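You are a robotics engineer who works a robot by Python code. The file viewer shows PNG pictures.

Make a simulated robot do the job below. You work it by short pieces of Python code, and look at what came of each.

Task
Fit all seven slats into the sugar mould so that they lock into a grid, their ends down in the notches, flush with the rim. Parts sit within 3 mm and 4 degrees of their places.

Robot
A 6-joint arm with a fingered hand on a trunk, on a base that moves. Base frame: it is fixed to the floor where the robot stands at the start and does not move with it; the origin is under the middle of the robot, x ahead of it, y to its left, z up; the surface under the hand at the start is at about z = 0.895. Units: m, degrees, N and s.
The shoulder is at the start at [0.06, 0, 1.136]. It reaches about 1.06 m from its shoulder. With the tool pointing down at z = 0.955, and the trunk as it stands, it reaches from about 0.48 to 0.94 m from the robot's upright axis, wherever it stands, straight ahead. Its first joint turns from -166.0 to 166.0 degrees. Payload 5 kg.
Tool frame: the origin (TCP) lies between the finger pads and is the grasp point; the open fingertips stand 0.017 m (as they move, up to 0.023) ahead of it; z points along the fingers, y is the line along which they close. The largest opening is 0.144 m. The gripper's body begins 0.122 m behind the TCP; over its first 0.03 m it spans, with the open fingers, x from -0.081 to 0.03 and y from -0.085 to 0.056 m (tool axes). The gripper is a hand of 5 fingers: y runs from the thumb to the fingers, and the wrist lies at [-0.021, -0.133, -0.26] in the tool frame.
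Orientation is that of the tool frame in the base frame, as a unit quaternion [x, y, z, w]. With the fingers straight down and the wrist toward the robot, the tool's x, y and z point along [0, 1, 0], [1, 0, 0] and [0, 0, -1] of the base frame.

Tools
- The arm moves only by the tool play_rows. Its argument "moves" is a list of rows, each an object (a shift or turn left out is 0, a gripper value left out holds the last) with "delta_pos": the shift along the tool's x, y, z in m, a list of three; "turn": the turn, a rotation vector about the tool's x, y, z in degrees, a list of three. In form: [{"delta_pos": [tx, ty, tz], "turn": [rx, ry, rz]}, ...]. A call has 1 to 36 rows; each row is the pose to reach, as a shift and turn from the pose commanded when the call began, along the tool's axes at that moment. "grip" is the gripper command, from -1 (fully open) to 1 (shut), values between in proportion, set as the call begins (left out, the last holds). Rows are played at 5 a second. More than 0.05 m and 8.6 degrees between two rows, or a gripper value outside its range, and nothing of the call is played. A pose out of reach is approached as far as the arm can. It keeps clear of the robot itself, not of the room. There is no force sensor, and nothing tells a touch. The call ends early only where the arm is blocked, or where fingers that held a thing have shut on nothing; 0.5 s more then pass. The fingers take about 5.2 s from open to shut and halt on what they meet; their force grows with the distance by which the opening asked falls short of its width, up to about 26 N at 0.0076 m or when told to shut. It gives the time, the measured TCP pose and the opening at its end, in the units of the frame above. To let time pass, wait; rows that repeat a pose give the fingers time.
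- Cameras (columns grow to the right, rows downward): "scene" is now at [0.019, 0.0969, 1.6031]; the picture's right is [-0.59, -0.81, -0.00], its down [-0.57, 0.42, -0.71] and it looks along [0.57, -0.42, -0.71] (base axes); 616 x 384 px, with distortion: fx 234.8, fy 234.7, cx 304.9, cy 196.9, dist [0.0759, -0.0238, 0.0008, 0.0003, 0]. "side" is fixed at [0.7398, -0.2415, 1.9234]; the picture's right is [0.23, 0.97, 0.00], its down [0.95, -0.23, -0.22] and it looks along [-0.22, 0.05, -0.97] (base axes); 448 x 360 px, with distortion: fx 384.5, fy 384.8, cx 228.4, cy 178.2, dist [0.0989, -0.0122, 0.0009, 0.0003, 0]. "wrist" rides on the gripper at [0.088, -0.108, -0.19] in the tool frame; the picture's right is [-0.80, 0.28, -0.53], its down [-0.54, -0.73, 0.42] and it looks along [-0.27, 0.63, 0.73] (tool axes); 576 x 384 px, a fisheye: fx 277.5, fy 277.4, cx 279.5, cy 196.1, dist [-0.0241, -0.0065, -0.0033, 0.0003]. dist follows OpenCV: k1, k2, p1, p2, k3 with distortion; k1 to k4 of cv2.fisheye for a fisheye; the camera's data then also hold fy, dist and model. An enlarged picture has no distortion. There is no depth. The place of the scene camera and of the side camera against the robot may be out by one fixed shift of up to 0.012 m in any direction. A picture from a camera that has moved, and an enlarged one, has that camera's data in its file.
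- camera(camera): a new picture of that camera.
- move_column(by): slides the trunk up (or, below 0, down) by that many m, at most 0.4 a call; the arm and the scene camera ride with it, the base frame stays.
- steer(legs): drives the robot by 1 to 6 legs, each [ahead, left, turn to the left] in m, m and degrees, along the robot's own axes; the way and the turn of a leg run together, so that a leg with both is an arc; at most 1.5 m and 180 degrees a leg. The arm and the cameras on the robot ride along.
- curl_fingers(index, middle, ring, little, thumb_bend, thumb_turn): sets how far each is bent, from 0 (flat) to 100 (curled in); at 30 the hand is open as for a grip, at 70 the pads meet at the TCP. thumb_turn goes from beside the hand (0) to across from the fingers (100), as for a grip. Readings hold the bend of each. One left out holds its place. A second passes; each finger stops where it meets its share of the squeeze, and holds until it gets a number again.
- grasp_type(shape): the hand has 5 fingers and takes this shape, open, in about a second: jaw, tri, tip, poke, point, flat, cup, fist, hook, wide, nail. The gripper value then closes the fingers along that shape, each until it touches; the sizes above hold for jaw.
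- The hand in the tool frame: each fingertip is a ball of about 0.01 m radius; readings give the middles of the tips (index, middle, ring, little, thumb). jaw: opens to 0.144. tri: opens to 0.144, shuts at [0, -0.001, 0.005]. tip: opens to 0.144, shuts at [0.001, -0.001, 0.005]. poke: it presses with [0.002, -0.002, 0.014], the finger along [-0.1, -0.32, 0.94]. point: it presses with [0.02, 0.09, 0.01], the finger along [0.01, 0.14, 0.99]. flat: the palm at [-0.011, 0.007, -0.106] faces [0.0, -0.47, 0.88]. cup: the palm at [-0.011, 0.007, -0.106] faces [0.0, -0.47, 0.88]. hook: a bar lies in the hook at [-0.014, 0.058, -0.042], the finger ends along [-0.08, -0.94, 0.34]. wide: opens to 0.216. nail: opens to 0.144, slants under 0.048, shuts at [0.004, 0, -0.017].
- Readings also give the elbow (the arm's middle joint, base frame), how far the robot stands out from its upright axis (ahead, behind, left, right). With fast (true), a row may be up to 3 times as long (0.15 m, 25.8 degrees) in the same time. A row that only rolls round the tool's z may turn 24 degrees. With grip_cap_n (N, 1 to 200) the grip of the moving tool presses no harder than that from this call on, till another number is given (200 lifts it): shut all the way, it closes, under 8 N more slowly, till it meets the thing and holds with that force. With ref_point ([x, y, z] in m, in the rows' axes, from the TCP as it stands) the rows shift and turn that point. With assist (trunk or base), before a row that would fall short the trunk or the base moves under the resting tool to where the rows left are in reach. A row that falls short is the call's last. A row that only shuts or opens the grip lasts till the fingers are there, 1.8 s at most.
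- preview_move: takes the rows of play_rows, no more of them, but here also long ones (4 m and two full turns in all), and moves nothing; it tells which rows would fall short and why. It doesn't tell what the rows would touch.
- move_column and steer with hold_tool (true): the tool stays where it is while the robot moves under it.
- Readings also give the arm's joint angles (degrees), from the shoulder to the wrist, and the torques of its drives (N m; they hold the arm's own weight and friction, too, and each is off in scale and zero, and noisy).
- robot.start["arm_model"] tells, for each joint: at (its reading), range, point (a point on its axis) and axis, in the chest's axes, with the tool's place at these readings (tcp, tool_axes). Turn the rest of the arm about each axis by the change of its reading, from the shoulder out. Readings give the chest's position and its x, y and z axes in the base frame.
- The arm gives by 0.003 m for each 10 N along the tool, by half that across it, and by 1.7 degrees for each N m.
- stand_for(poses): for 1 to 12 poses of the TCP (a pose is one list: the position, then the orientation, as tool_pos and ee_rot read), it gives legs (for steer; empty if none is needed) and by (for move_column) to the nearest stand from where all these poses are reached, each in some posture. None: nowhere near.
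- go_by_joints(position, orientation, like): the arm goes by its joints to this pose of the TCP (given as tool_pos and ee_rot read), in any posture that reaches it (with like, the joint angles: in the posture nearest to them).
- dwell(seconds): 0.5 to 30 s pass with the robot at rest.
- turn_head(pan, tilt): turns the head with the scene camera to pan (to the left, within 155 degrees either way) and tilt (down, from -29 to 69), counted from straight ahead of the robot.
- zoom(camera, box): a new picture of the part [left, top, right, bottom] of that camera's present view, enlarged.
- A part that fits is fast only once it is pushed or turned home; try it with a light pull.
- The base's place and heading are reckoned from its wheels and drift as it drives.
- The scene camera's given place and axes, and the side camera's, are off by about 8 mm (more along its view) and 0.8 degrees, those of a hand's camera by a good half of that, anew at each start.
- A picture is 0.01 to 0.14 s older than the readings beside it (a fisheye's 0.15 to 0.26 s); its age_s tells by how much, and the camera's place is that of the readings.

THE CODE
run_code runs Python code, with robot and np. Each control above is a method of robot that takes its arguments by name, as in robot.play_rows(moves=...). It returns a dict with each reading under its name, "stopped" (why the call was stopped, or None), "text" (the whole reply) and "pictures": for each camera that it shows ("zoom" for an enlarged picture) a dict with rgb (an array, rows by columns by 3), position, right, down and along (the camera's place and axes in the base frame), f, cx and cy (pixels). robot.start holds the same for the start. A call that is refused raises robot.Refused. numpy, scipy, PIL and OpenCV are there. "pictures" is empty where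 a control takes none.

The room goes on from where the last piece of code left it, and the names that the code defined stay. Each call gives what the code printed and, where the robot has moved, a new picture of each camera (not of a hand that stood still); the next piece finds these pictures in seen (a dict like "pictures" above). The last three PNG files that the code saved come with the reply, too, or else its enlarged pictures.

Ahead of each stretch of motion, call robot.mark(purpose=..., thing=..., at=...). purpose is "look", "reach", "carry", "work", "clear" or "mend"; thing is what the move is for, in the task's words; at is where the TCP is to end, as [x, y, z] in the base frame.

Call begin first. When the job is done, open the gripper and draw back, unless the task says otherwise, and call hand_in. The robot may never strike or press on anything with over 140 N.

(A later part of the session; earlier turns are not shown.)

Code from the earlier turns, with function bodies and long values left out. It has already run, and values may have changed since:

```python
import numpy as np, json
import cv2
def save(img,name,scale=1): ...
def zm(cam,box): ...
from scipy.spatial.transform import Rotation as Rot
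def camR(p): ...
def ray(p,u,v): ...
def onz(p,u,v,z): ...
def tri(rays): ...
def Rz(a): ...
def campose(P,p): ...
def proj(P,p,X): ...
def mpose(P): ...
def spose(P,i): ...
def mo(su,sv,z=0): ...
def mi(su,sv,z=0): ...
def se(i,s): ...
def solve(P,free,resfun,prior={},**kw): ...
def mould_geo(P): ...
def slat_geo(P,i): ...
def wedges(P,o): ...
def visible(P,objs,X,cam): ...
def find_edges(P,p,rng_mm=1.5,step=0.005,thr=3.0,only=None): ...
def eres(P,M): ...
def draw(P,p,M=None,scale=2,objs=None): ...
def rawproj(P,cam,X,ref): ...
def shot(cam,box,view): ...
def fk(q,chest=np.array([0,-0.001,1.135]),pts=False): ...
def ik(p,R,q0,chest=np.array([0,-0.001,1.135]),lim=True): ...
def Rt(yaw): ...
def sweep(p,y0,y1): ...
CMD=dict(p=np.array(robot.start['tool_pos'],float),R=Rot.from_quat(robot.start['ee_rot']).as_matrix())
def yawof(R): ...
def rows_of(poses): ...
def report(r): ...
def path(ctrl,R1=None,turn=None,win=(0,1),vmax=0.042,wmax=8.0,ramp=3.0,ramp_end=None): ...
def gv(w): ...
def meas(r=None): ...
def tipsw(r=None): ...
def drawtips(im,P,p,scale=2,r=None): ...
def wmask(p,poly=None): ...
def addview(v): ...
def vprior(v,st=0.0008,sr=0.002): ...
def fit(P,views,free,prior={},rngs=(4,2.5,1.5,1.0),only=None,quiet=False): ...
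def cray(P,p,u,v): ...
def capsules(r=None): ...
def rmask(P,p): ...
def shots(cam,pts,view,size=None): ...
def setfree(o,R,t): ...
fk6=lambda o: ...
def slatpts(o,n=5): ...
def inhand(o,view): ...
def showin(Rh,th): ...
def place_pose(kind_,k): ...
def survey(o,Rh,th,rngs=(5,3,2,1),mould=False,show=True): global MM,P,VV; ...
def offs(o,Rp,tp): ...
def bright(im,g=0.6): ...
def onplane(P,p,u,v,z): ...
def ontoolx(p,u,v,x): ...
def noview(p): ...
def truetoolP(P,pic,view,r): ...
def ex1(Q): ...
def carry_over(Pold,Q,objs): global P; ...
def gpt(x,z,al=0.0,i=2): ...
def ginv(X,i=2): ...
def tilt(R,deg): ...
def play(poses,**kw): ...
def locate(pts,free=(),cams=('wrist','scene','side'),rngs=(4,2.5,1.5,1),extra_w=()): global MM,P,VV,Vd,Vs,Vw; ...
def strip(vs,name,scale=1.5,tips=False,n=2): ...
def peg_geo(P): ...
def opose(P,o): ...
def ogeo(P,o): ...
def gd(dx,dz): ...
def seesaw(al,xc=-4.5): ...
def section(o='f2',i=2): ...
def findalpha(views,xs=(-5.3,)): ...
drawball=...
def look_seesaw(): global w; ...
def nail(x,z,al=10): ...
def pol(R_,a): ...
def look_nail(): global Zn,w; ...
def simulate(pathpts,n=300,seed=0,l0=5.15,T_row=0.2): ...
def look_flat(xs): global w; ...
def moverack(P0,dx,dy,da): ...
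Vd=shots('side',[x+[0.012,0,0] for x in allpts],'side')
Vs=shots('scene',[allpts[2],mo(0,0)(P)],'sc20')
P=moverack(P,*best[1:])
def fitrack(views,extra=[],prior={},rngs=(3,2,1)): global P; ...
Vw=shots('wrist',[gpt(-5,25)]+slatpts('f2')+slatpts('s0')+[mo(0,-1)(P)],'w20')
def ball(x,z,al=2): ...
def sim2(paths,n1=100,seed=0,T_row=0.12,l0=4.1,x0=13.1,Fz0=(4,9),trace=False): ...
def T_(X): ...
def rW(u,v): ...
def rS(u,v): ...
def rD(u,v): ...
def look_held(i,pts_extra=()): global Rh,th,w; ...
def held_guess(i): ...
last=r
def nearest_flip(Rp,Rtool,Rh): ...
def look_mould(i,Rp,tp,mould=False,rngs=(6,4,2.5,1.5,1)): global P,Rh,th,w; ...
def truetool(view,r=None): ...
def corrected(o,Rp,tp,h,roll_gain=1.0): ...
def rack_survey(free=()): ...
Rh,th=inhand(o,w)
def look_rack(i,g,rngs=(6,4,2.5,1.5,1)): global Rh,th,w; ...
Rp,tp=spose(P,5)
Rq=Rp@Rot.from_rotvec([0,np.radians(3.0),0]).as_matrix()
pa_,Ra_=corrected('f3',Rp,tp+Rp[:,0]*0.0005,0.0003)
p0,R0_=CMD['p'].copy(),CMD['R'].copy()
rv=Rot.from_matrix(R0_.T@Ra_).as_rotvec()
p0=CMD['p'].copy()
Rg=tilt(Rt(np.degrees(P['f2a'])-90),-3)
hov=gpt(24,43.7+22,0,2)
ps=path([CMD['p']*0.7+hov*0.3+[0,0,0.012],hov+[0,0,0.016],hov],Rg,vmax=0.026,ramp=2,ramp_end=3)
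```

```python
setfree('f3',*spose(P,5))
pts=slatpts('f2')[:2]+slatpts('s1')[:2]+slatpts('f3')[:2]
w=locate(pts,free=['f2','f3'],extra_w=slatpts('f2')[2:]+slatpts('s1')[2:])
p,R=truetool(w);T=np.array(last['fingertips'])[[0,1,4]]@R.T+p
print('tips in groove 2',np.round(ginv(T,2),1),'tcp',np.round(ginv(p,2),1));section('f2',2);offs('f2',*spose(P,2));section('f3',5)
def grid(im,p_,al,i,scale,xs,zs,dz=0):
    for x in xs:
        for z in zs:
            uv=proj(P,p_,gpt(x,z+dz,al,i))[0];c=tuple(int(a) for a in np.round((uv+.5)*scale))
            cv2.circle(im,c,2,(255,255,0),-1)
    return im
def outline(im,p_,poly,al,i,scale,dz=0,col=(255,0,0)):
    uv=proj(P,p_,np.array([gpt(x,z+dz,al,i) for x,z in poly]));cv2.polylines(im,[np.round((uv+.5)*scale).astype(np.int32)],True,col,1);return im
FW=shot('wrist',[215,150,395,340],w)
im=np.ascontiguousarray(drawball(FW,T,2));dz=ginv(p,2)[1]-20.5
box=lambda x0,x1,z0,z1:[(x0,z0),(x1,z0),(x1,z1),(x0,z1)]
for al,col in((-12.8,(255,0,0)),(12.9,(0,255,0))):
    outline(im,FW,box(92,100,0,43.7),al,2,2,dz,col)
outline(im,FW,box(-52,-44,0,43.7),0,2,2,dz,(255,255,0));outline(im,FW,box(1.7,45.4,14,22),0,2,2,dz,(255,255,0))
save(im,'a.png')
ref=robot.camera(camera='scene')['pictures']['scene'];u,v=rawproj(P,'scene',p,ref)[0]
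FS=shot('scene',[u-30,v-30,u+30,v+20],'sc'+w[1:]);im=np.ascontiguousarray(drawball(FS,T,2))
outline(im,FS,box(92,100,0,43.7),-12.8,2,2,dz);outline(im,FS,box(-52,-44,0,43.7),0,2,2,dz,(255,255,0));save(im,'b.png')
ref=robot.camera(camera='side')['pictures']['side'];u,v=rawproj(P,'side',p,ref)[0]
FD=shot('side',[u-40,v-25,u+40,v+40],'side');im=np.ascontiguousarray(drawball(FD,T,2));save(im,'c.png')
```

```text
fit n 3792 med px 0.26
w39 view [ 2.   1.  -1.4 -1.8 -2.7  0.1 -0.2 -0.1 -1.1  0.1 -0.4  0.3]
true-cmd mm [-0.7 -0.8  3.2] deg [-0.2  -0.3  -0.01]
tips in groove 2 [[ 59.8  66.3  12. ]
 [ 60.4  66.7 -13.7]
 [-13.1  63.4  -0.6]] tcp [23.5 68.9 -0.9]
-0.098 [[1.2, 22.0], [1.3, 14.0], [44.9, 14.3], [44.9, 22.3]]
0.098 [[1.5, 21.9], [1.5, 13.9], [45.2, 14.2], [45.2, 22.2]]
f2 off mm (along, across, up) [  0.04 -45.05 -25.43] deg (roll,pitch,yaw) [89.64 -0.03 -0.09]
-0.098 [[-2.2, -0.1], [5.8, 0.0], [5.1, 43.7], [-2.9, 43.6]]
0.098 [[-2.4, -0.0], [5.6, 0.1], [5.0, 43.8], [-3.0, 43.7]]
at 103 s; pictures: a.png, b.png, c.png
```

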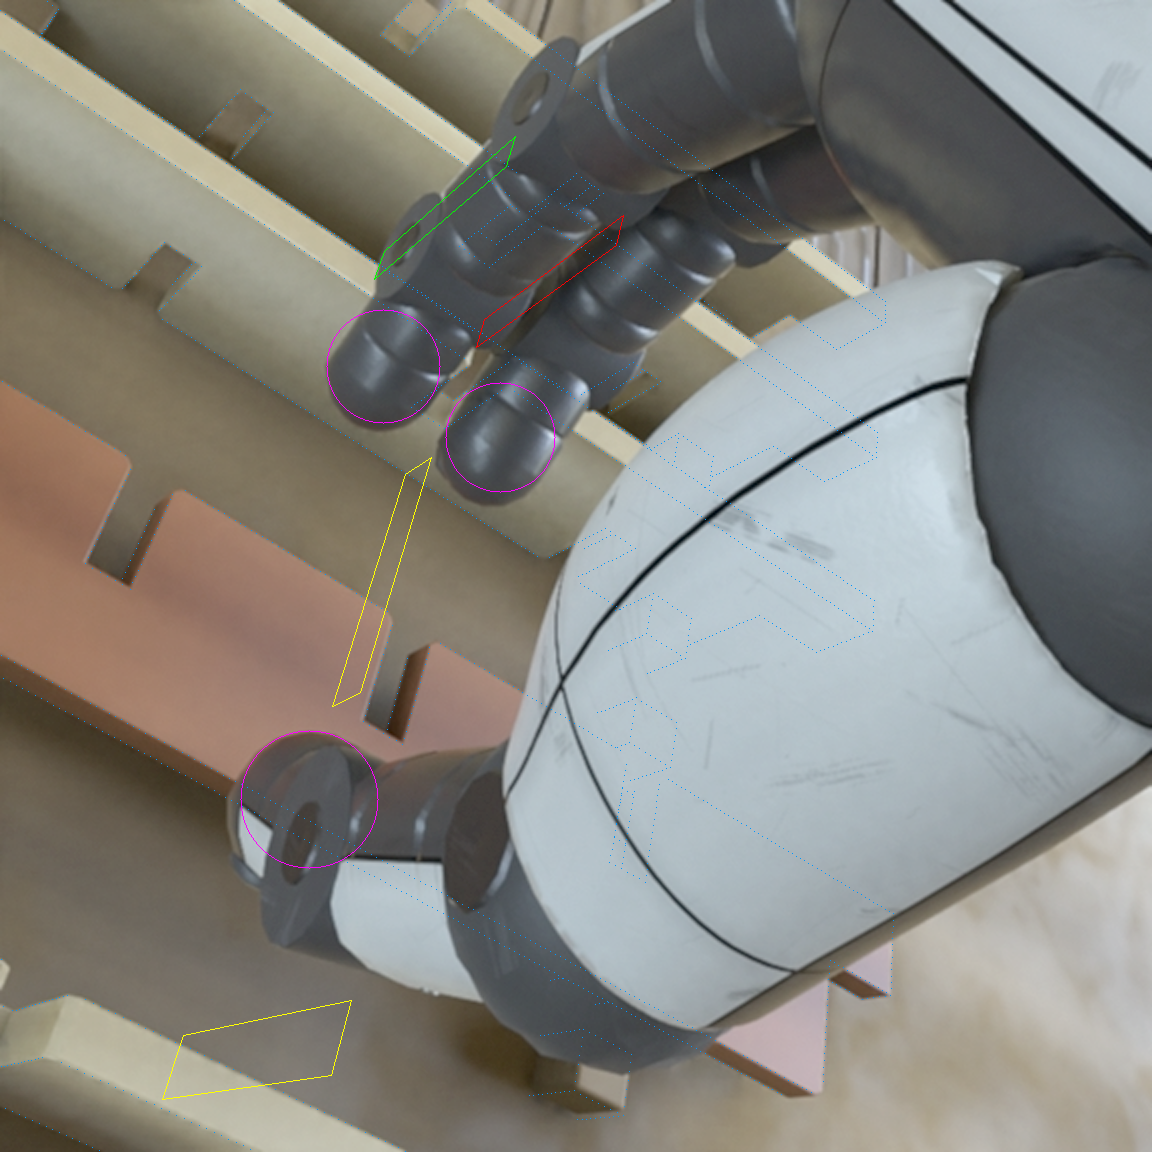

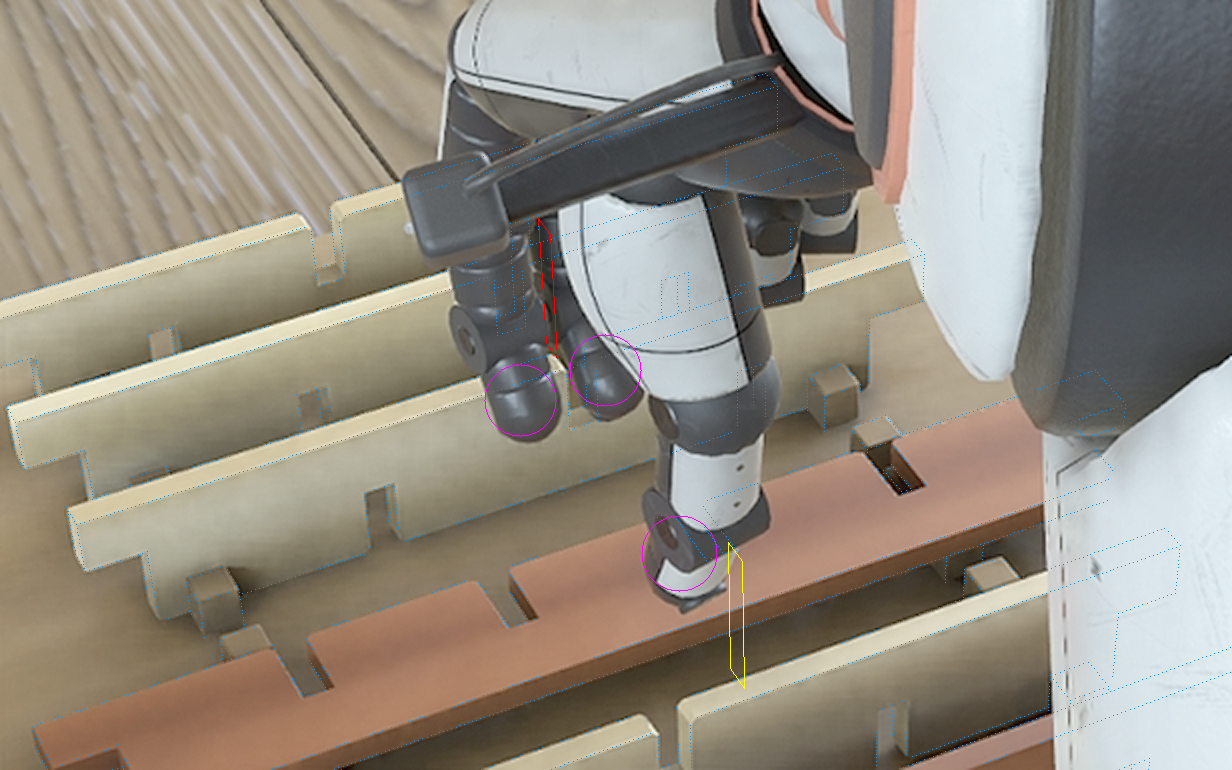

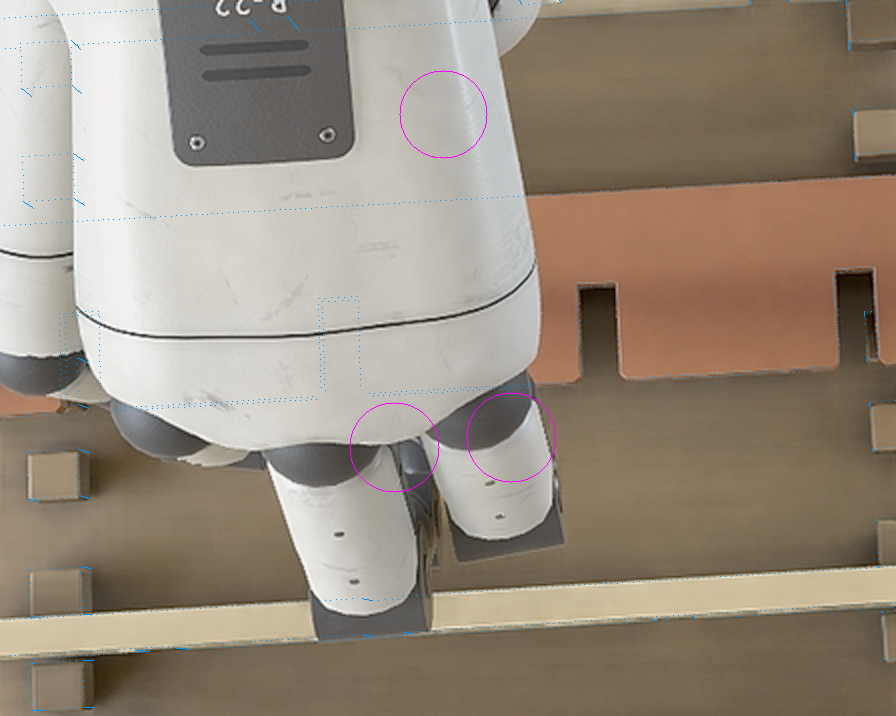

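```python
def pray(p_,u,v,scale):
    Rc,c=campose(P,p_);u=(u+.5)/scale-.5;v=(v+.5)/scale-.5
    d=Rc.T@np.array([(u-p_['cx'])/p_['f'],(v-p_['cy'])/p_['f'],1]);return c,d/np.linalg.norm(d)
def on_al(p_,u,v,al,scale=2,i=2):
    c,d=pray(p_,u,v,scale);a=ginv(c,i);b=ginv(c+d,i)-a;return np.round(a+b*(al-a[2])/b[2]-[0,dz,0],1)
def on_z(p_,u,v,z,scale=2,i=2):
    c,d=pray(p_,u,v,scale);a=ginv(c,i);b=ginv(c+d,i)-a;return np.round(a+b*(z+dz-a[1])/b[1]-[0,dz,0],1)
print('dz',dz,'tips',np.round(ginv(T,2)-[0,dz,0],1).tolist())
for al in(22,24):
    print(al,'idx DIP',on_al(FW,400,245,al),on_al(FS,465,340,al),'PIP',on_al(FW,533,97,al))
for z in(55,62): print(z,'mid PIP outer',on_z(FD,370,632,z),'idx PIP outer',on_z(FD,510,551,z),on_z(FD,563,543,z))
for al in(11,13): print('thumb IP',on_al(FW,300,843,al),on_al(FS,667,527,al),'MCP',on_al(FW,477,840,al),on_al(FS,662,422,al))
print('thumb outer',on_al(FW,275,943,12),on_al(FW,432,993,0),on_al(FW,510,1000,0),on_al(FW,600,1065,0),on_al(FS,737,503,0),on_al(FS,740,467,0),on_al(FS,700,610,0))
```

```text
dz 48.40916800050377 tips [[59.8, 17.9, 12.0], [60.4, 18.3, -13.7], [-13.1, 15.0, -0.6]]
22 idx DIP [72.4 32.1 22. ] [71.6 33.6 22. ] PIP [83.5 65.9 22. ]
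24 idx DIP [67.1 37.5 24. ] [66.3 38.2 24. ] PIP [77.9 70.1 24. ]
55 mid PIP outer [101.   55.  -16.4] idx PIP outer [86.  55.  13.6] [85.  55.  24.8]
62 mid PIP outer [101.2  62.  -15.7] idx PIP outer [86.3 62.  14.1] [85.3 62.  25.2]
thumb IP [-29.9  41.5  11. ] [-32.1  43.6  11. ] MCP [-37.1  80.8  11. ] [-31.2  77.1  11. ]
thumb IP [-31.6  45.8  13. ] [-36.5  47.9  13. ] MCP [-38.7  84.1  13. ] [-35.6  81.2  13. ]
thumb outer [-42.7  45.2  12. ] [-45.2  60.9   0. ] [-47.4  75.5   0. ] [-54.5  91.    0. ] [-49.9  61.1   0. ] [-51.8  74.1   0. ] [-26.9   6.3   0. ]
at 103 s; pictures: none, as the robot has not moved
```

```python
Rg=tilt(Rt(np.degrees(P['f2a'])-90),-2.4)
ps=path([gpt(22.8,50,0.7,2),gpt(22.8,19.7,0.7,2)],Rg,vmax=0.011,ramp=2,ramp_end=4);print(len(ps))
r=play(ps)
pts=slatpts('f2')[:2]+slatpts('s1')[:2]+slatpts('f3')[:2]
w=locate(pts,free=['f2'],extra_w=slatpts('f2')[2:]+slatpts('s1')[2:])
p,R=truetool(w);T=np.array(last['fingertips'])[[0,1,4]]@R.T+p
print('tips in groove 2',np.round(ginv(T,2),1),'tcp',np.round(ginv(p,2),1));section('f2',2)
FW=shot('wrist',[215,150,395,340],w);save(drawball(FW,T,2),'a.png')
```

```text
8
t 104.7 stopped None pos [0.6367, -0.3024, 0.9273] err mm [ 0.1 -0.1  0.9] rot err [0.08 0.28 0.13] w 0.0516
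 tips [[0.0129, 0.0361, 0.0047], [-0.0128, 0.0367, 0.0044], [-0.0349, -0.0095, -0.0792], [-0.0519, -0.0104, -0.0868], [0.0003, -0.0368, 0.0034]] bend [55.0, 56.0, 95.0, 96.0, 56.0, 100.0]
 q [34.6, 27.0, 0.0, 105.8, 50.7, 21.1, -79.2] tau [-1.13, -27.94, -0.74, -16.07, 0.74, -0.32, -0.12]
fit n 3318 med px 0.3
w40 view [ 0.9 -0.2 -1.8  1.5  0.7  1.  -0.3 -0.2 -1.1  0.2 -0.6  0.3]
true-cmd mm [-0.5 -0.8  1.6] deg [-0.11  0.28  0.15]
tips in groove 2 [[ 58.7  17.9  12.7]
 [ 59.3  18.3 -13. ]
 [-14.2  16.5   0.1]] tcp [22.4 21.3 -0.2]
-0.098 [[1.3, 21.9], [1.3, 13.9], [45.0, 14.2], [44.9, 22.2]]
0.098 [[1.5, 21.8], [1.5, 13.8], [45.2, 14.1], [45.1, 22.1]]
at 105 s; pictures: scene, wrist, side, a.png
```

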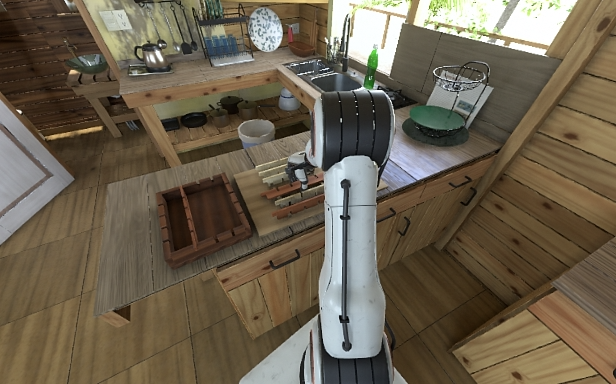

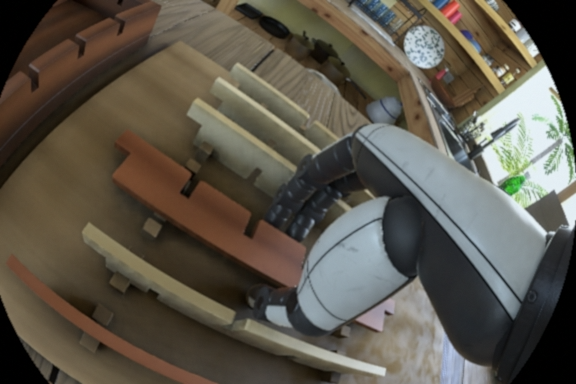

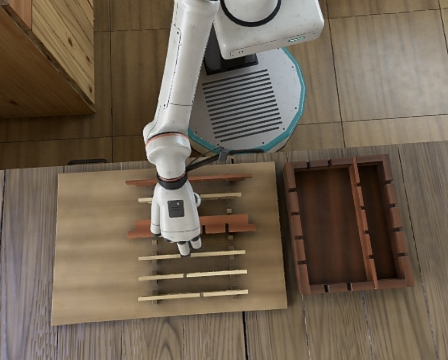

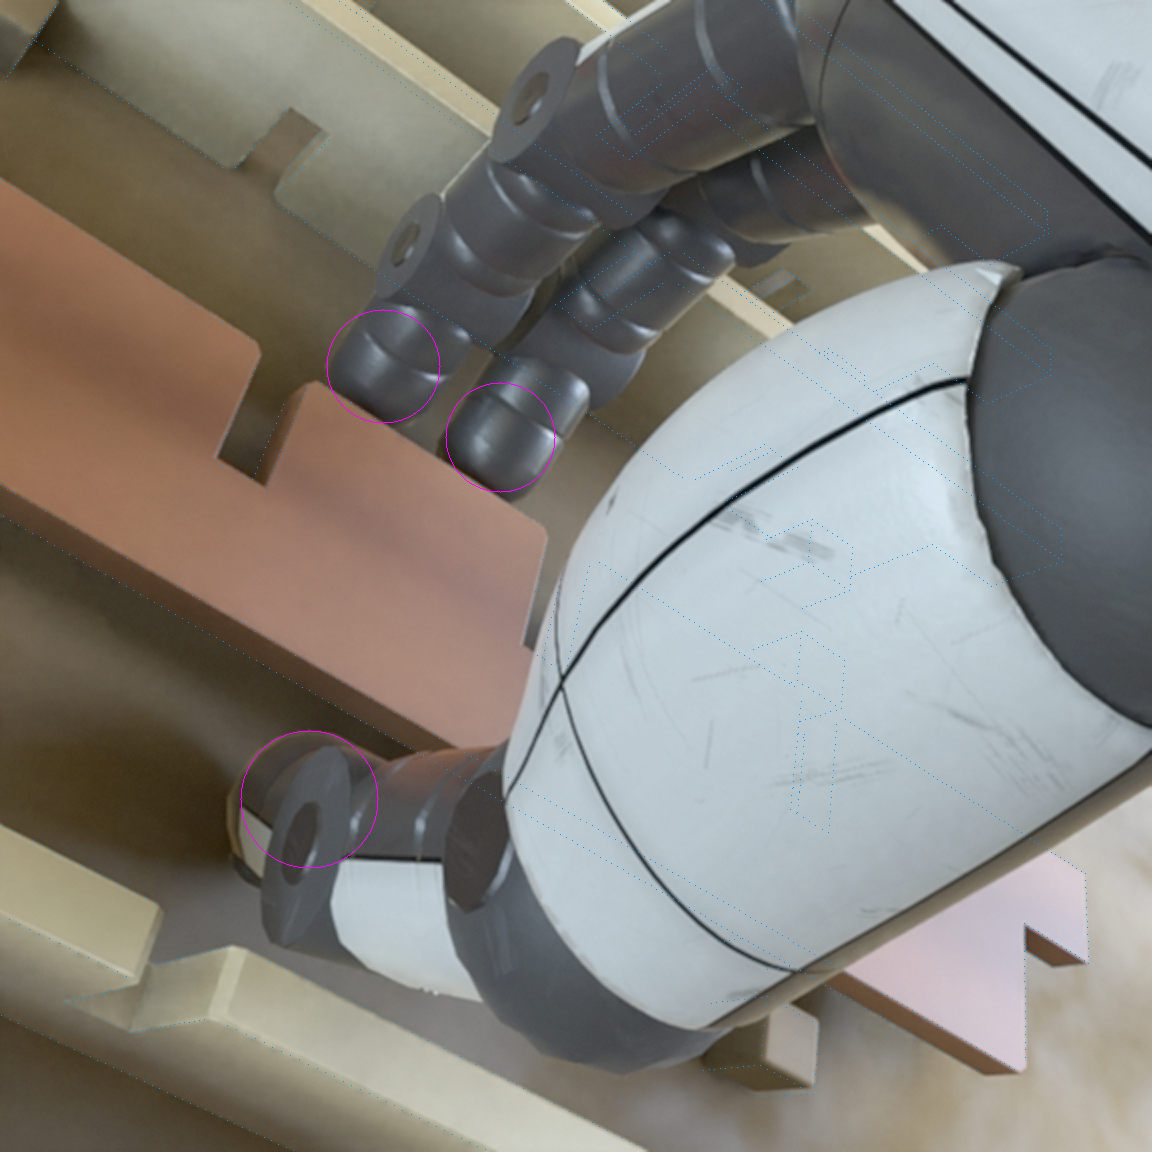

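```python
a=CMD['p'].copy();b=a+gd(1.0,0)
r=play([(a+(b-a)*min(1,(k+1)/3),Rg) for k in range(5)],grip=1,grip_cap_n=8)
def look_flat():
    global w,Rh,th
    pts=slatpts('f2')[:2]+slatpts('s1')[:2]+slatpts('f3')[:2]
    w=locate(pts,free=['f2'],extra_w=slatpts('f2')[2:]+slatpts('s1')[2:],rngs=(6,4,2.5,1.5,1))
    p,R=truetool(w);T=np.array(last['fingertips'])[[0,1,4]]@R.T+p
    Rh,th=inhand('f2',w);Ro,to=opose(P,'f2')
    print('tips in slat',np.round((T-to)@Ro*1000,1).tolist(),'th',np.round(th*1000,1));section('f2',2)
    FW=shot('wrist',[215,150,395,340],w);save(drawball(FW,T,2),'a.png')
look_flat()
```

```text
t 106.8 stopped None pos [0.6368, -0.3024, 0.9272] err mm [-0.7  0.1  0.8] rot err [0.08 0.28 0.13] w 0.0401
 tips [[0.012, 0.0303, 0.0047], [-0.012, 0.0299, 0.0051], [-0.0364, -0.0079, -0.0923], [-0.0512, -0.0077, -0.0992], [-0.0006, -0.0313, 0.0041]] bend [59.0, 59.0, 100.0, 100.0, 59.0, 100.0]
 q [34.6, 27.0, 0.0, 105.8, 50.6, 21.1, -79.1] tau [-0.39, -28.04, -0.26, -16.64, 0.46, -0.33, -0.24]
fit n 3538 med px 0.26
w41 view [ 0.9 -0.2 -1.9  1.1  0.4  0.8 -0.3 -0.1 -1.1  0.1 -0.5  0.4]
true-cmd mm [-1.4 -0.6  1.6] deg [-0.11  0.26  0.13]
tips in slat [[11.9, -0.8, 8.8], [-12.1, -1.1, 8.5], [-0.9, -1.7, -52.8]] th [ 0.1 21.5  3.7]
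-0.098 [[0.1, 21.8], [0.2, 13.8], [43.9, 14.4], [43.8, 22.4]]
0.098 [[0.7, 21.9], [0.8, 13.9], [44.5, 14.4], [44.4, 22.4]]
at 107 s; pictures: scene, wrist, side, a.png
```

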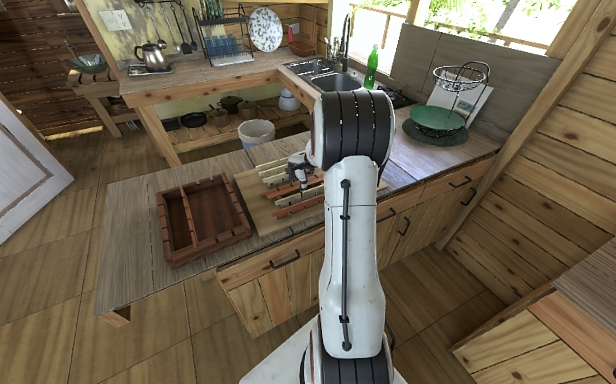

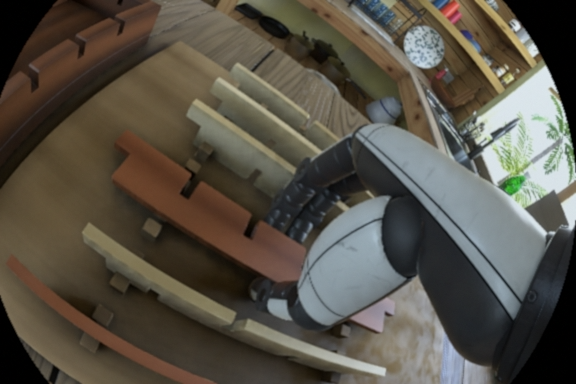

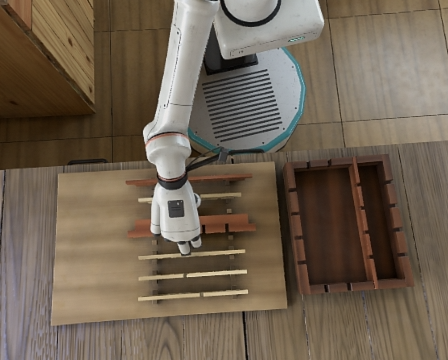

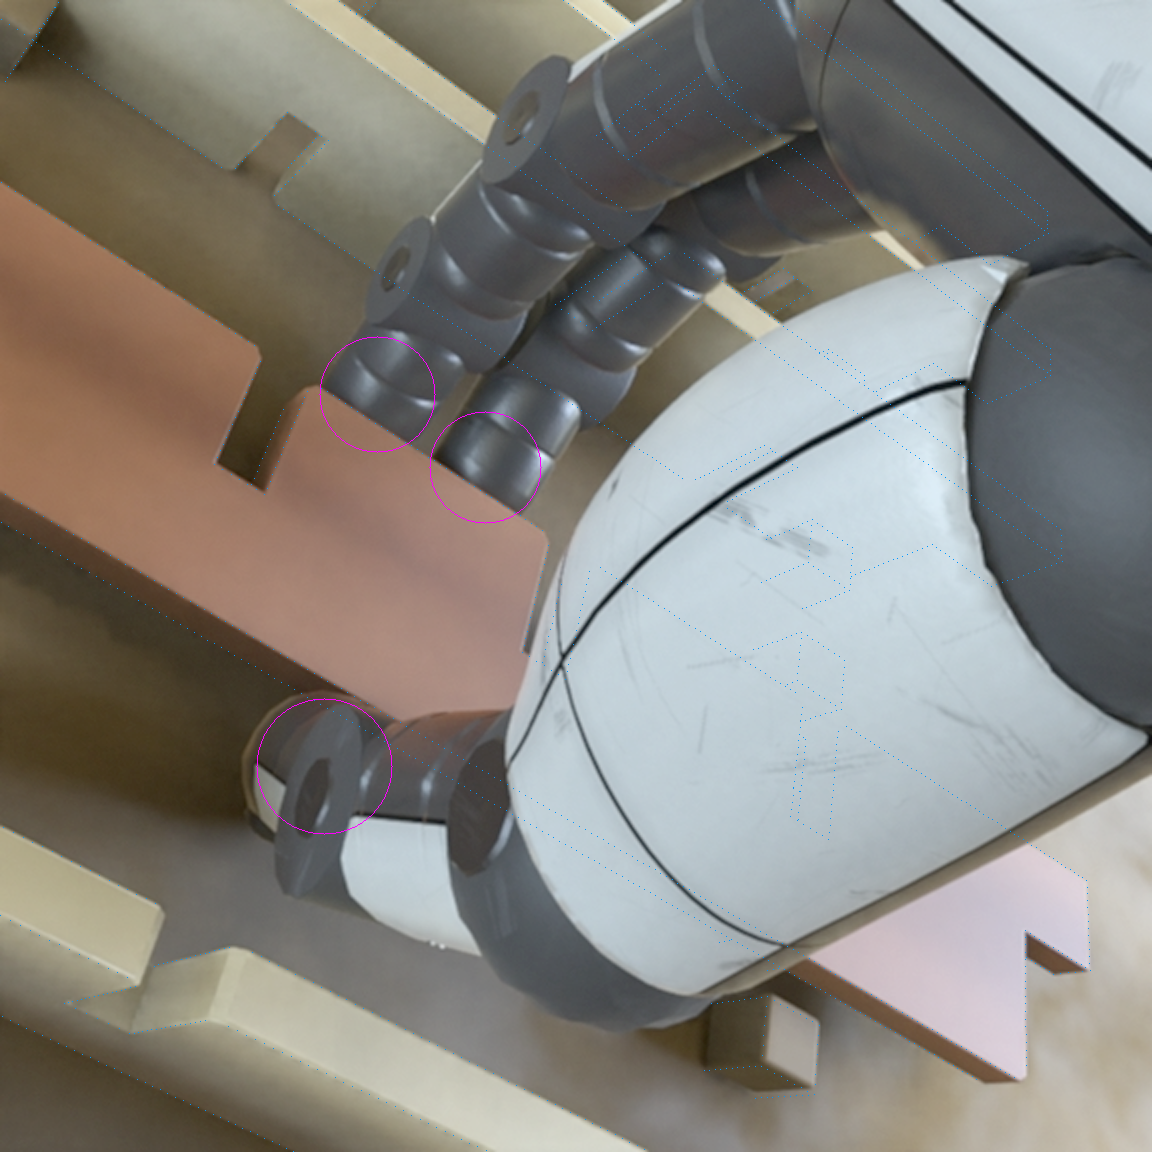

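```python
p0=CMD['p'].copy()
r=play([(p0+[0,0,h/1000],CMD['R']) for h in(1.5,4.5,8,10)])
held_guess(2);look_flat()
```

```text
t 107.8 stopped None pos [0.6371, -0.3021, 0.9367] err mm [-0.4  0.4  0.3] rot err [0.08 0.28 0.13] w 0.0399
 tips [[0.012, 0.0303, 0.0047], [-0.0121, 0.0306, 0.0041], [-0.0349, -0.0072, -0.0918], [-0.0529, -0.0072, -0.0999], [-0.0006, -0.0313, 0.0041]] bend [59.0, 59.0, 100.0, 100.0, 60.0, 100.0]
 q [34.5, 26.1, 0.0, 105.6, 47.9, 21.8, -76.6] tau [-0.67, -28.92, 0.02, -16.38, 0.62, -0.36, -0.11]
fit n 3006 med px 0.34
w42 view [-0.7  0.5  0.  -0.5 -1.3  0.7  0.   0.3 -1.1 -0.1 -0.2  0. ]
true-cmd mm [-1.5 -0.1 -0. ] deg [-0.15  0.23  0.12]
tips in slat [[11.8, -0.8, 8.8], [-12.3, -0.1, 9.1], [-0.7, -1.6, -52.8]] th [ 0.2 21.5  3.8]
-0.098 [[0.5, 30.1], [0.6, 22.1], [44.3, 22.7], [44.2, 30.7]]
0.098 [[0.1, 30.1], [0.2, 22.1], [43.9, 22.7], [43.8, 30.7]]
at 108 s; pictures: scene, wrist, side, a.png
```

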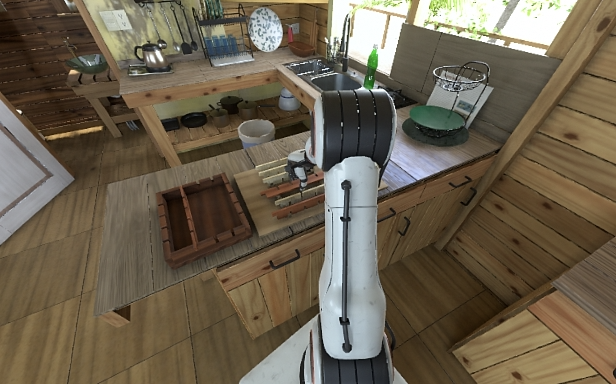

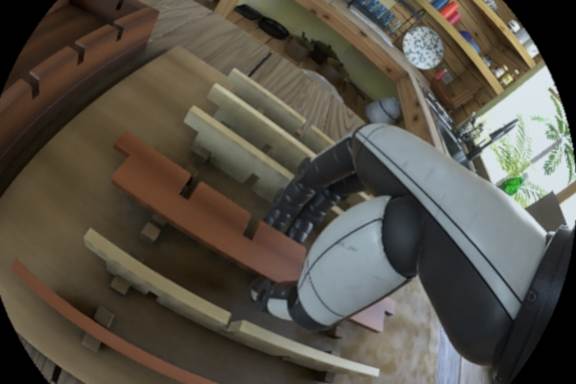

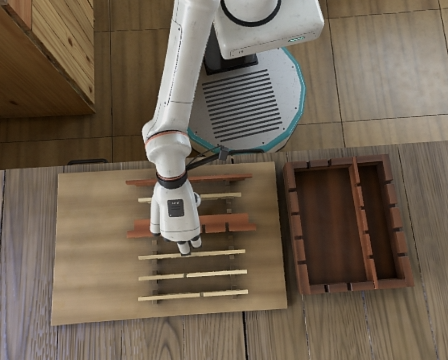

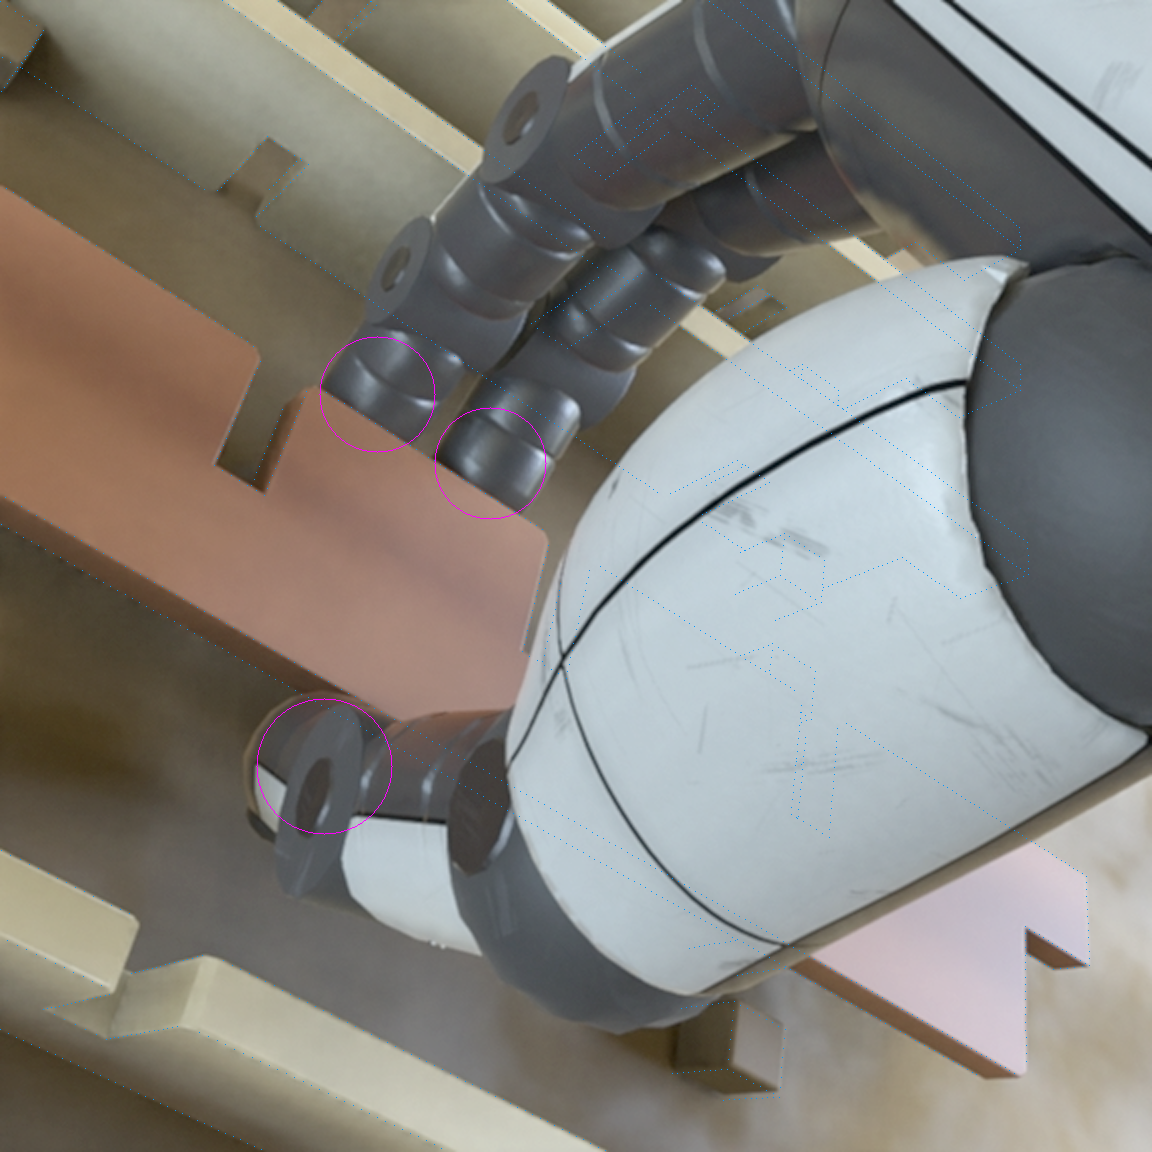

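```python
Rm,tm=mpose(P)
def hang_pose(theta,v=-0.043):
    R=Rm@Rz(np.pi)@Rot.from_rotvec([np.radians(90-theta),0,0]).as_matrix()
    return R,Rm@np.array([0,v,0])+tm-R@np.array([0,-0.004,-P['th']])
Rp,tp=hang_pose(15)
Rg=Rp@Rh.T;tgt=tp-Rg@th+[0,0,0.016];p0=CMD['p'].copy()
print(tgt,yawof(Rg),np.round(Rg,3))
robot.mark(purpose='mend',thing='fallen long slat, to hang it upright in the mould',at=(tp-Rg@th).tolist())
ps=path([p0+[0,0,0.035],np.r_[p0[:2],1.012],np.r_[tgt[:2],1.012],tgt],Rg,win=(0.14,0.93),vmax=0.026,wmax=6.5,ramp=5,ramp_end=5)
print(len(ps),np.round([p for p,_ in ps[:8]],4))
pv=robot.preview_move(moves=rows_of(ps));print(pv['text'][:300])
```

```text
[0.7132 0.0281 0.9804] 81.25506908403062 [[-0.988  0.146  0.045]
 [ 0.153  0.948  0.278]
 [-0.003  0.282 -0.96 ]]
27 [[ 0.6375 -0.3025  0.939 ]
 [ 0.6375 -0.3025  0.9466]
 [ 0.6375 -0.3025  0.9594]
 [ 0.6375 -0.3025  0.9772]
 [ 0.6387 -0.2976  0.9981]
 [ 0.6438 -0.275   1.0049]
 [ 0.6479 -0.2572  1.0074]
 [ 0.6514 -0.2417  1.0089]]
every row is in reach
fingertips at the last pose, as now bent (base frame): [[0.706, 0.06, 0.984], [0.73, 0.057, 0.985], [0.743, -0.009, 1.067], [0.76, -0.014, 1.075], [0.709, 0.0, 0.968]]
at 108 s; pictures: scene, wrist, side
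```

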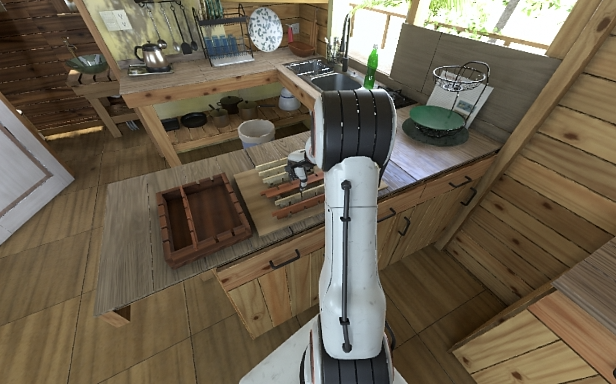

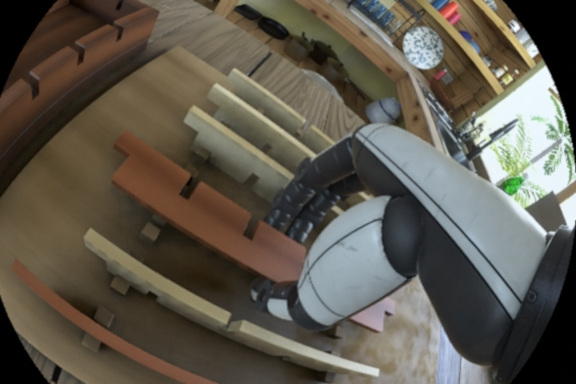

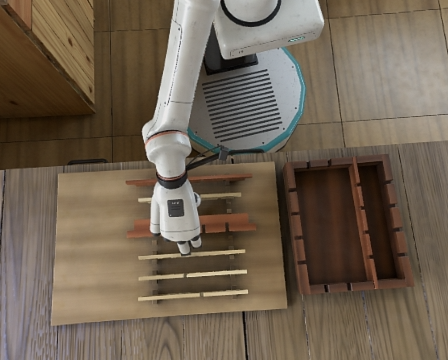

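```python
def jpath(ps):
    q=np.array(last['joint angles'],float);Q=[q];E=[]
    for p_,R_ in ps:
        q,e=ik(p_,R_,q);Q.append(q);E.append(e)
    Q=np.array(Q);print('max step',np.round(np.abs(np.diff(Q,axis=0)).max(0),1),'min',np.round(Q.min(0)),'max',np.round(Q.max(0)),'err',round(max(E),2));return Q,max(E)
Q,e=jpath(ps)
assert e<1 and np.abs(np.diff(Q,axis=0)).max()<12
r=play(ps)
held_guess(2)
def look_hang(rngs=(6,4,2.5,1.5,1),mould=False):
    global w,Rh,th,P
    o='f2';cs=[mo(a,b)(P)*0.8+0.2*mpose(P)[1] for a in(-1,1) for b in(-1,1)]
    w=locate(slatpts(o)[:2]+cs,free=[o],extra_w=slatpts(o)[2:],rngs=rngs);s='sc'+w[1:]
    if mould:
        P,M_,sd=fit(P,VV,addview(w)+addview(s)+fk6(o)+['mx','my','myaw'],{**vprior(w,0.003,0.006),**vprior(s,0.001,0.002)},rngs=(2,1));print('mould',[round(P[k],4) for k in('mx','my','myaw')])
    Rh,th=inhand(o,w);Ro,to=opose(P,o);Rm,tm=mpose(P);p,R=truetool(w);T=np.array(last['fingertips'])[[0,1,4]]@R.T+p
    print('tips in slat',np.round((T-to)@Ro*1000,1).tolist(),'in mould',np.round((T-tm)@Rm*1000,1).tolist())
    print('pivot ends (u,v,z)',[np.round((Ro@np.array([x,-0.004,-P['th']])+to-tm)@Rm*1000,1).tolist() for x in(-0.15,0.15)],'roll',np.round(np.degrees(P['f2r']),1))
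    strip(Vw,'a.png',1.5);strip(Vs,'b.png',1.5);strip(Vd,'c.png',2)
look_hang()
```

```text
max step [1.9 2.9 0.  4.2 4.6 5.  8.4] min [  15.   19.    0.   70.   24.   22. -145.] max [ 35.  47.   0. 106.  48.  98. -63.] err 0.0
t 113.6 stopped None pos [0.7115, 0.029, 0.9816] err mm [-1.7  0.9  1.2] rot err [ 0.17  0.38 -0.21] w 0.0399
 tips [[0.012, 0.0303, 0.0047], [-0.0121, 0.0306, 0.0041], [-0.0365, -0.0064, -0.0933], [-0.0529, -0.0072, -0.0999], [-0.0006, -0.0313, 0.0041]] bend [59.0, 59.0, 100.0, 100.0, 60.0, 100.0]
 q [15.2, 46.3, 0.0, 71.6, 26.5, 93.8, -144.3] tau [-0.57, -33.89, -0.12, -14.86, 2.41, 2.27, -0.22]
fit n 3052 med px 0.31
w43 view [-0.2  0.4 -1.8 -0.6  0.5 -1.6 -0.5  0.2  0.1 -0.4 -0.3  0.4]
true-cmd mm [-3.2 -0.8  2. ] deg [ 0.08  0.32 -0.15]
tips in slat [[11.8, -0.6, 8.7], [-12.3, 0.0, 9.0], [-0.8, -1.2, -52.9]] in mould [[-14.7, -19.9, 27.9], [9.4, -20.0, 28.5], [-2.5, -79.3, 11.1]]
pivot ends (u,v,z) [[146.9, -44.9, 17.1], [-153.1, -43.4, 18.5]] roll 74.7
at 114 s; pictures: scene, wrist, side, a.png, b.png, c.png
```

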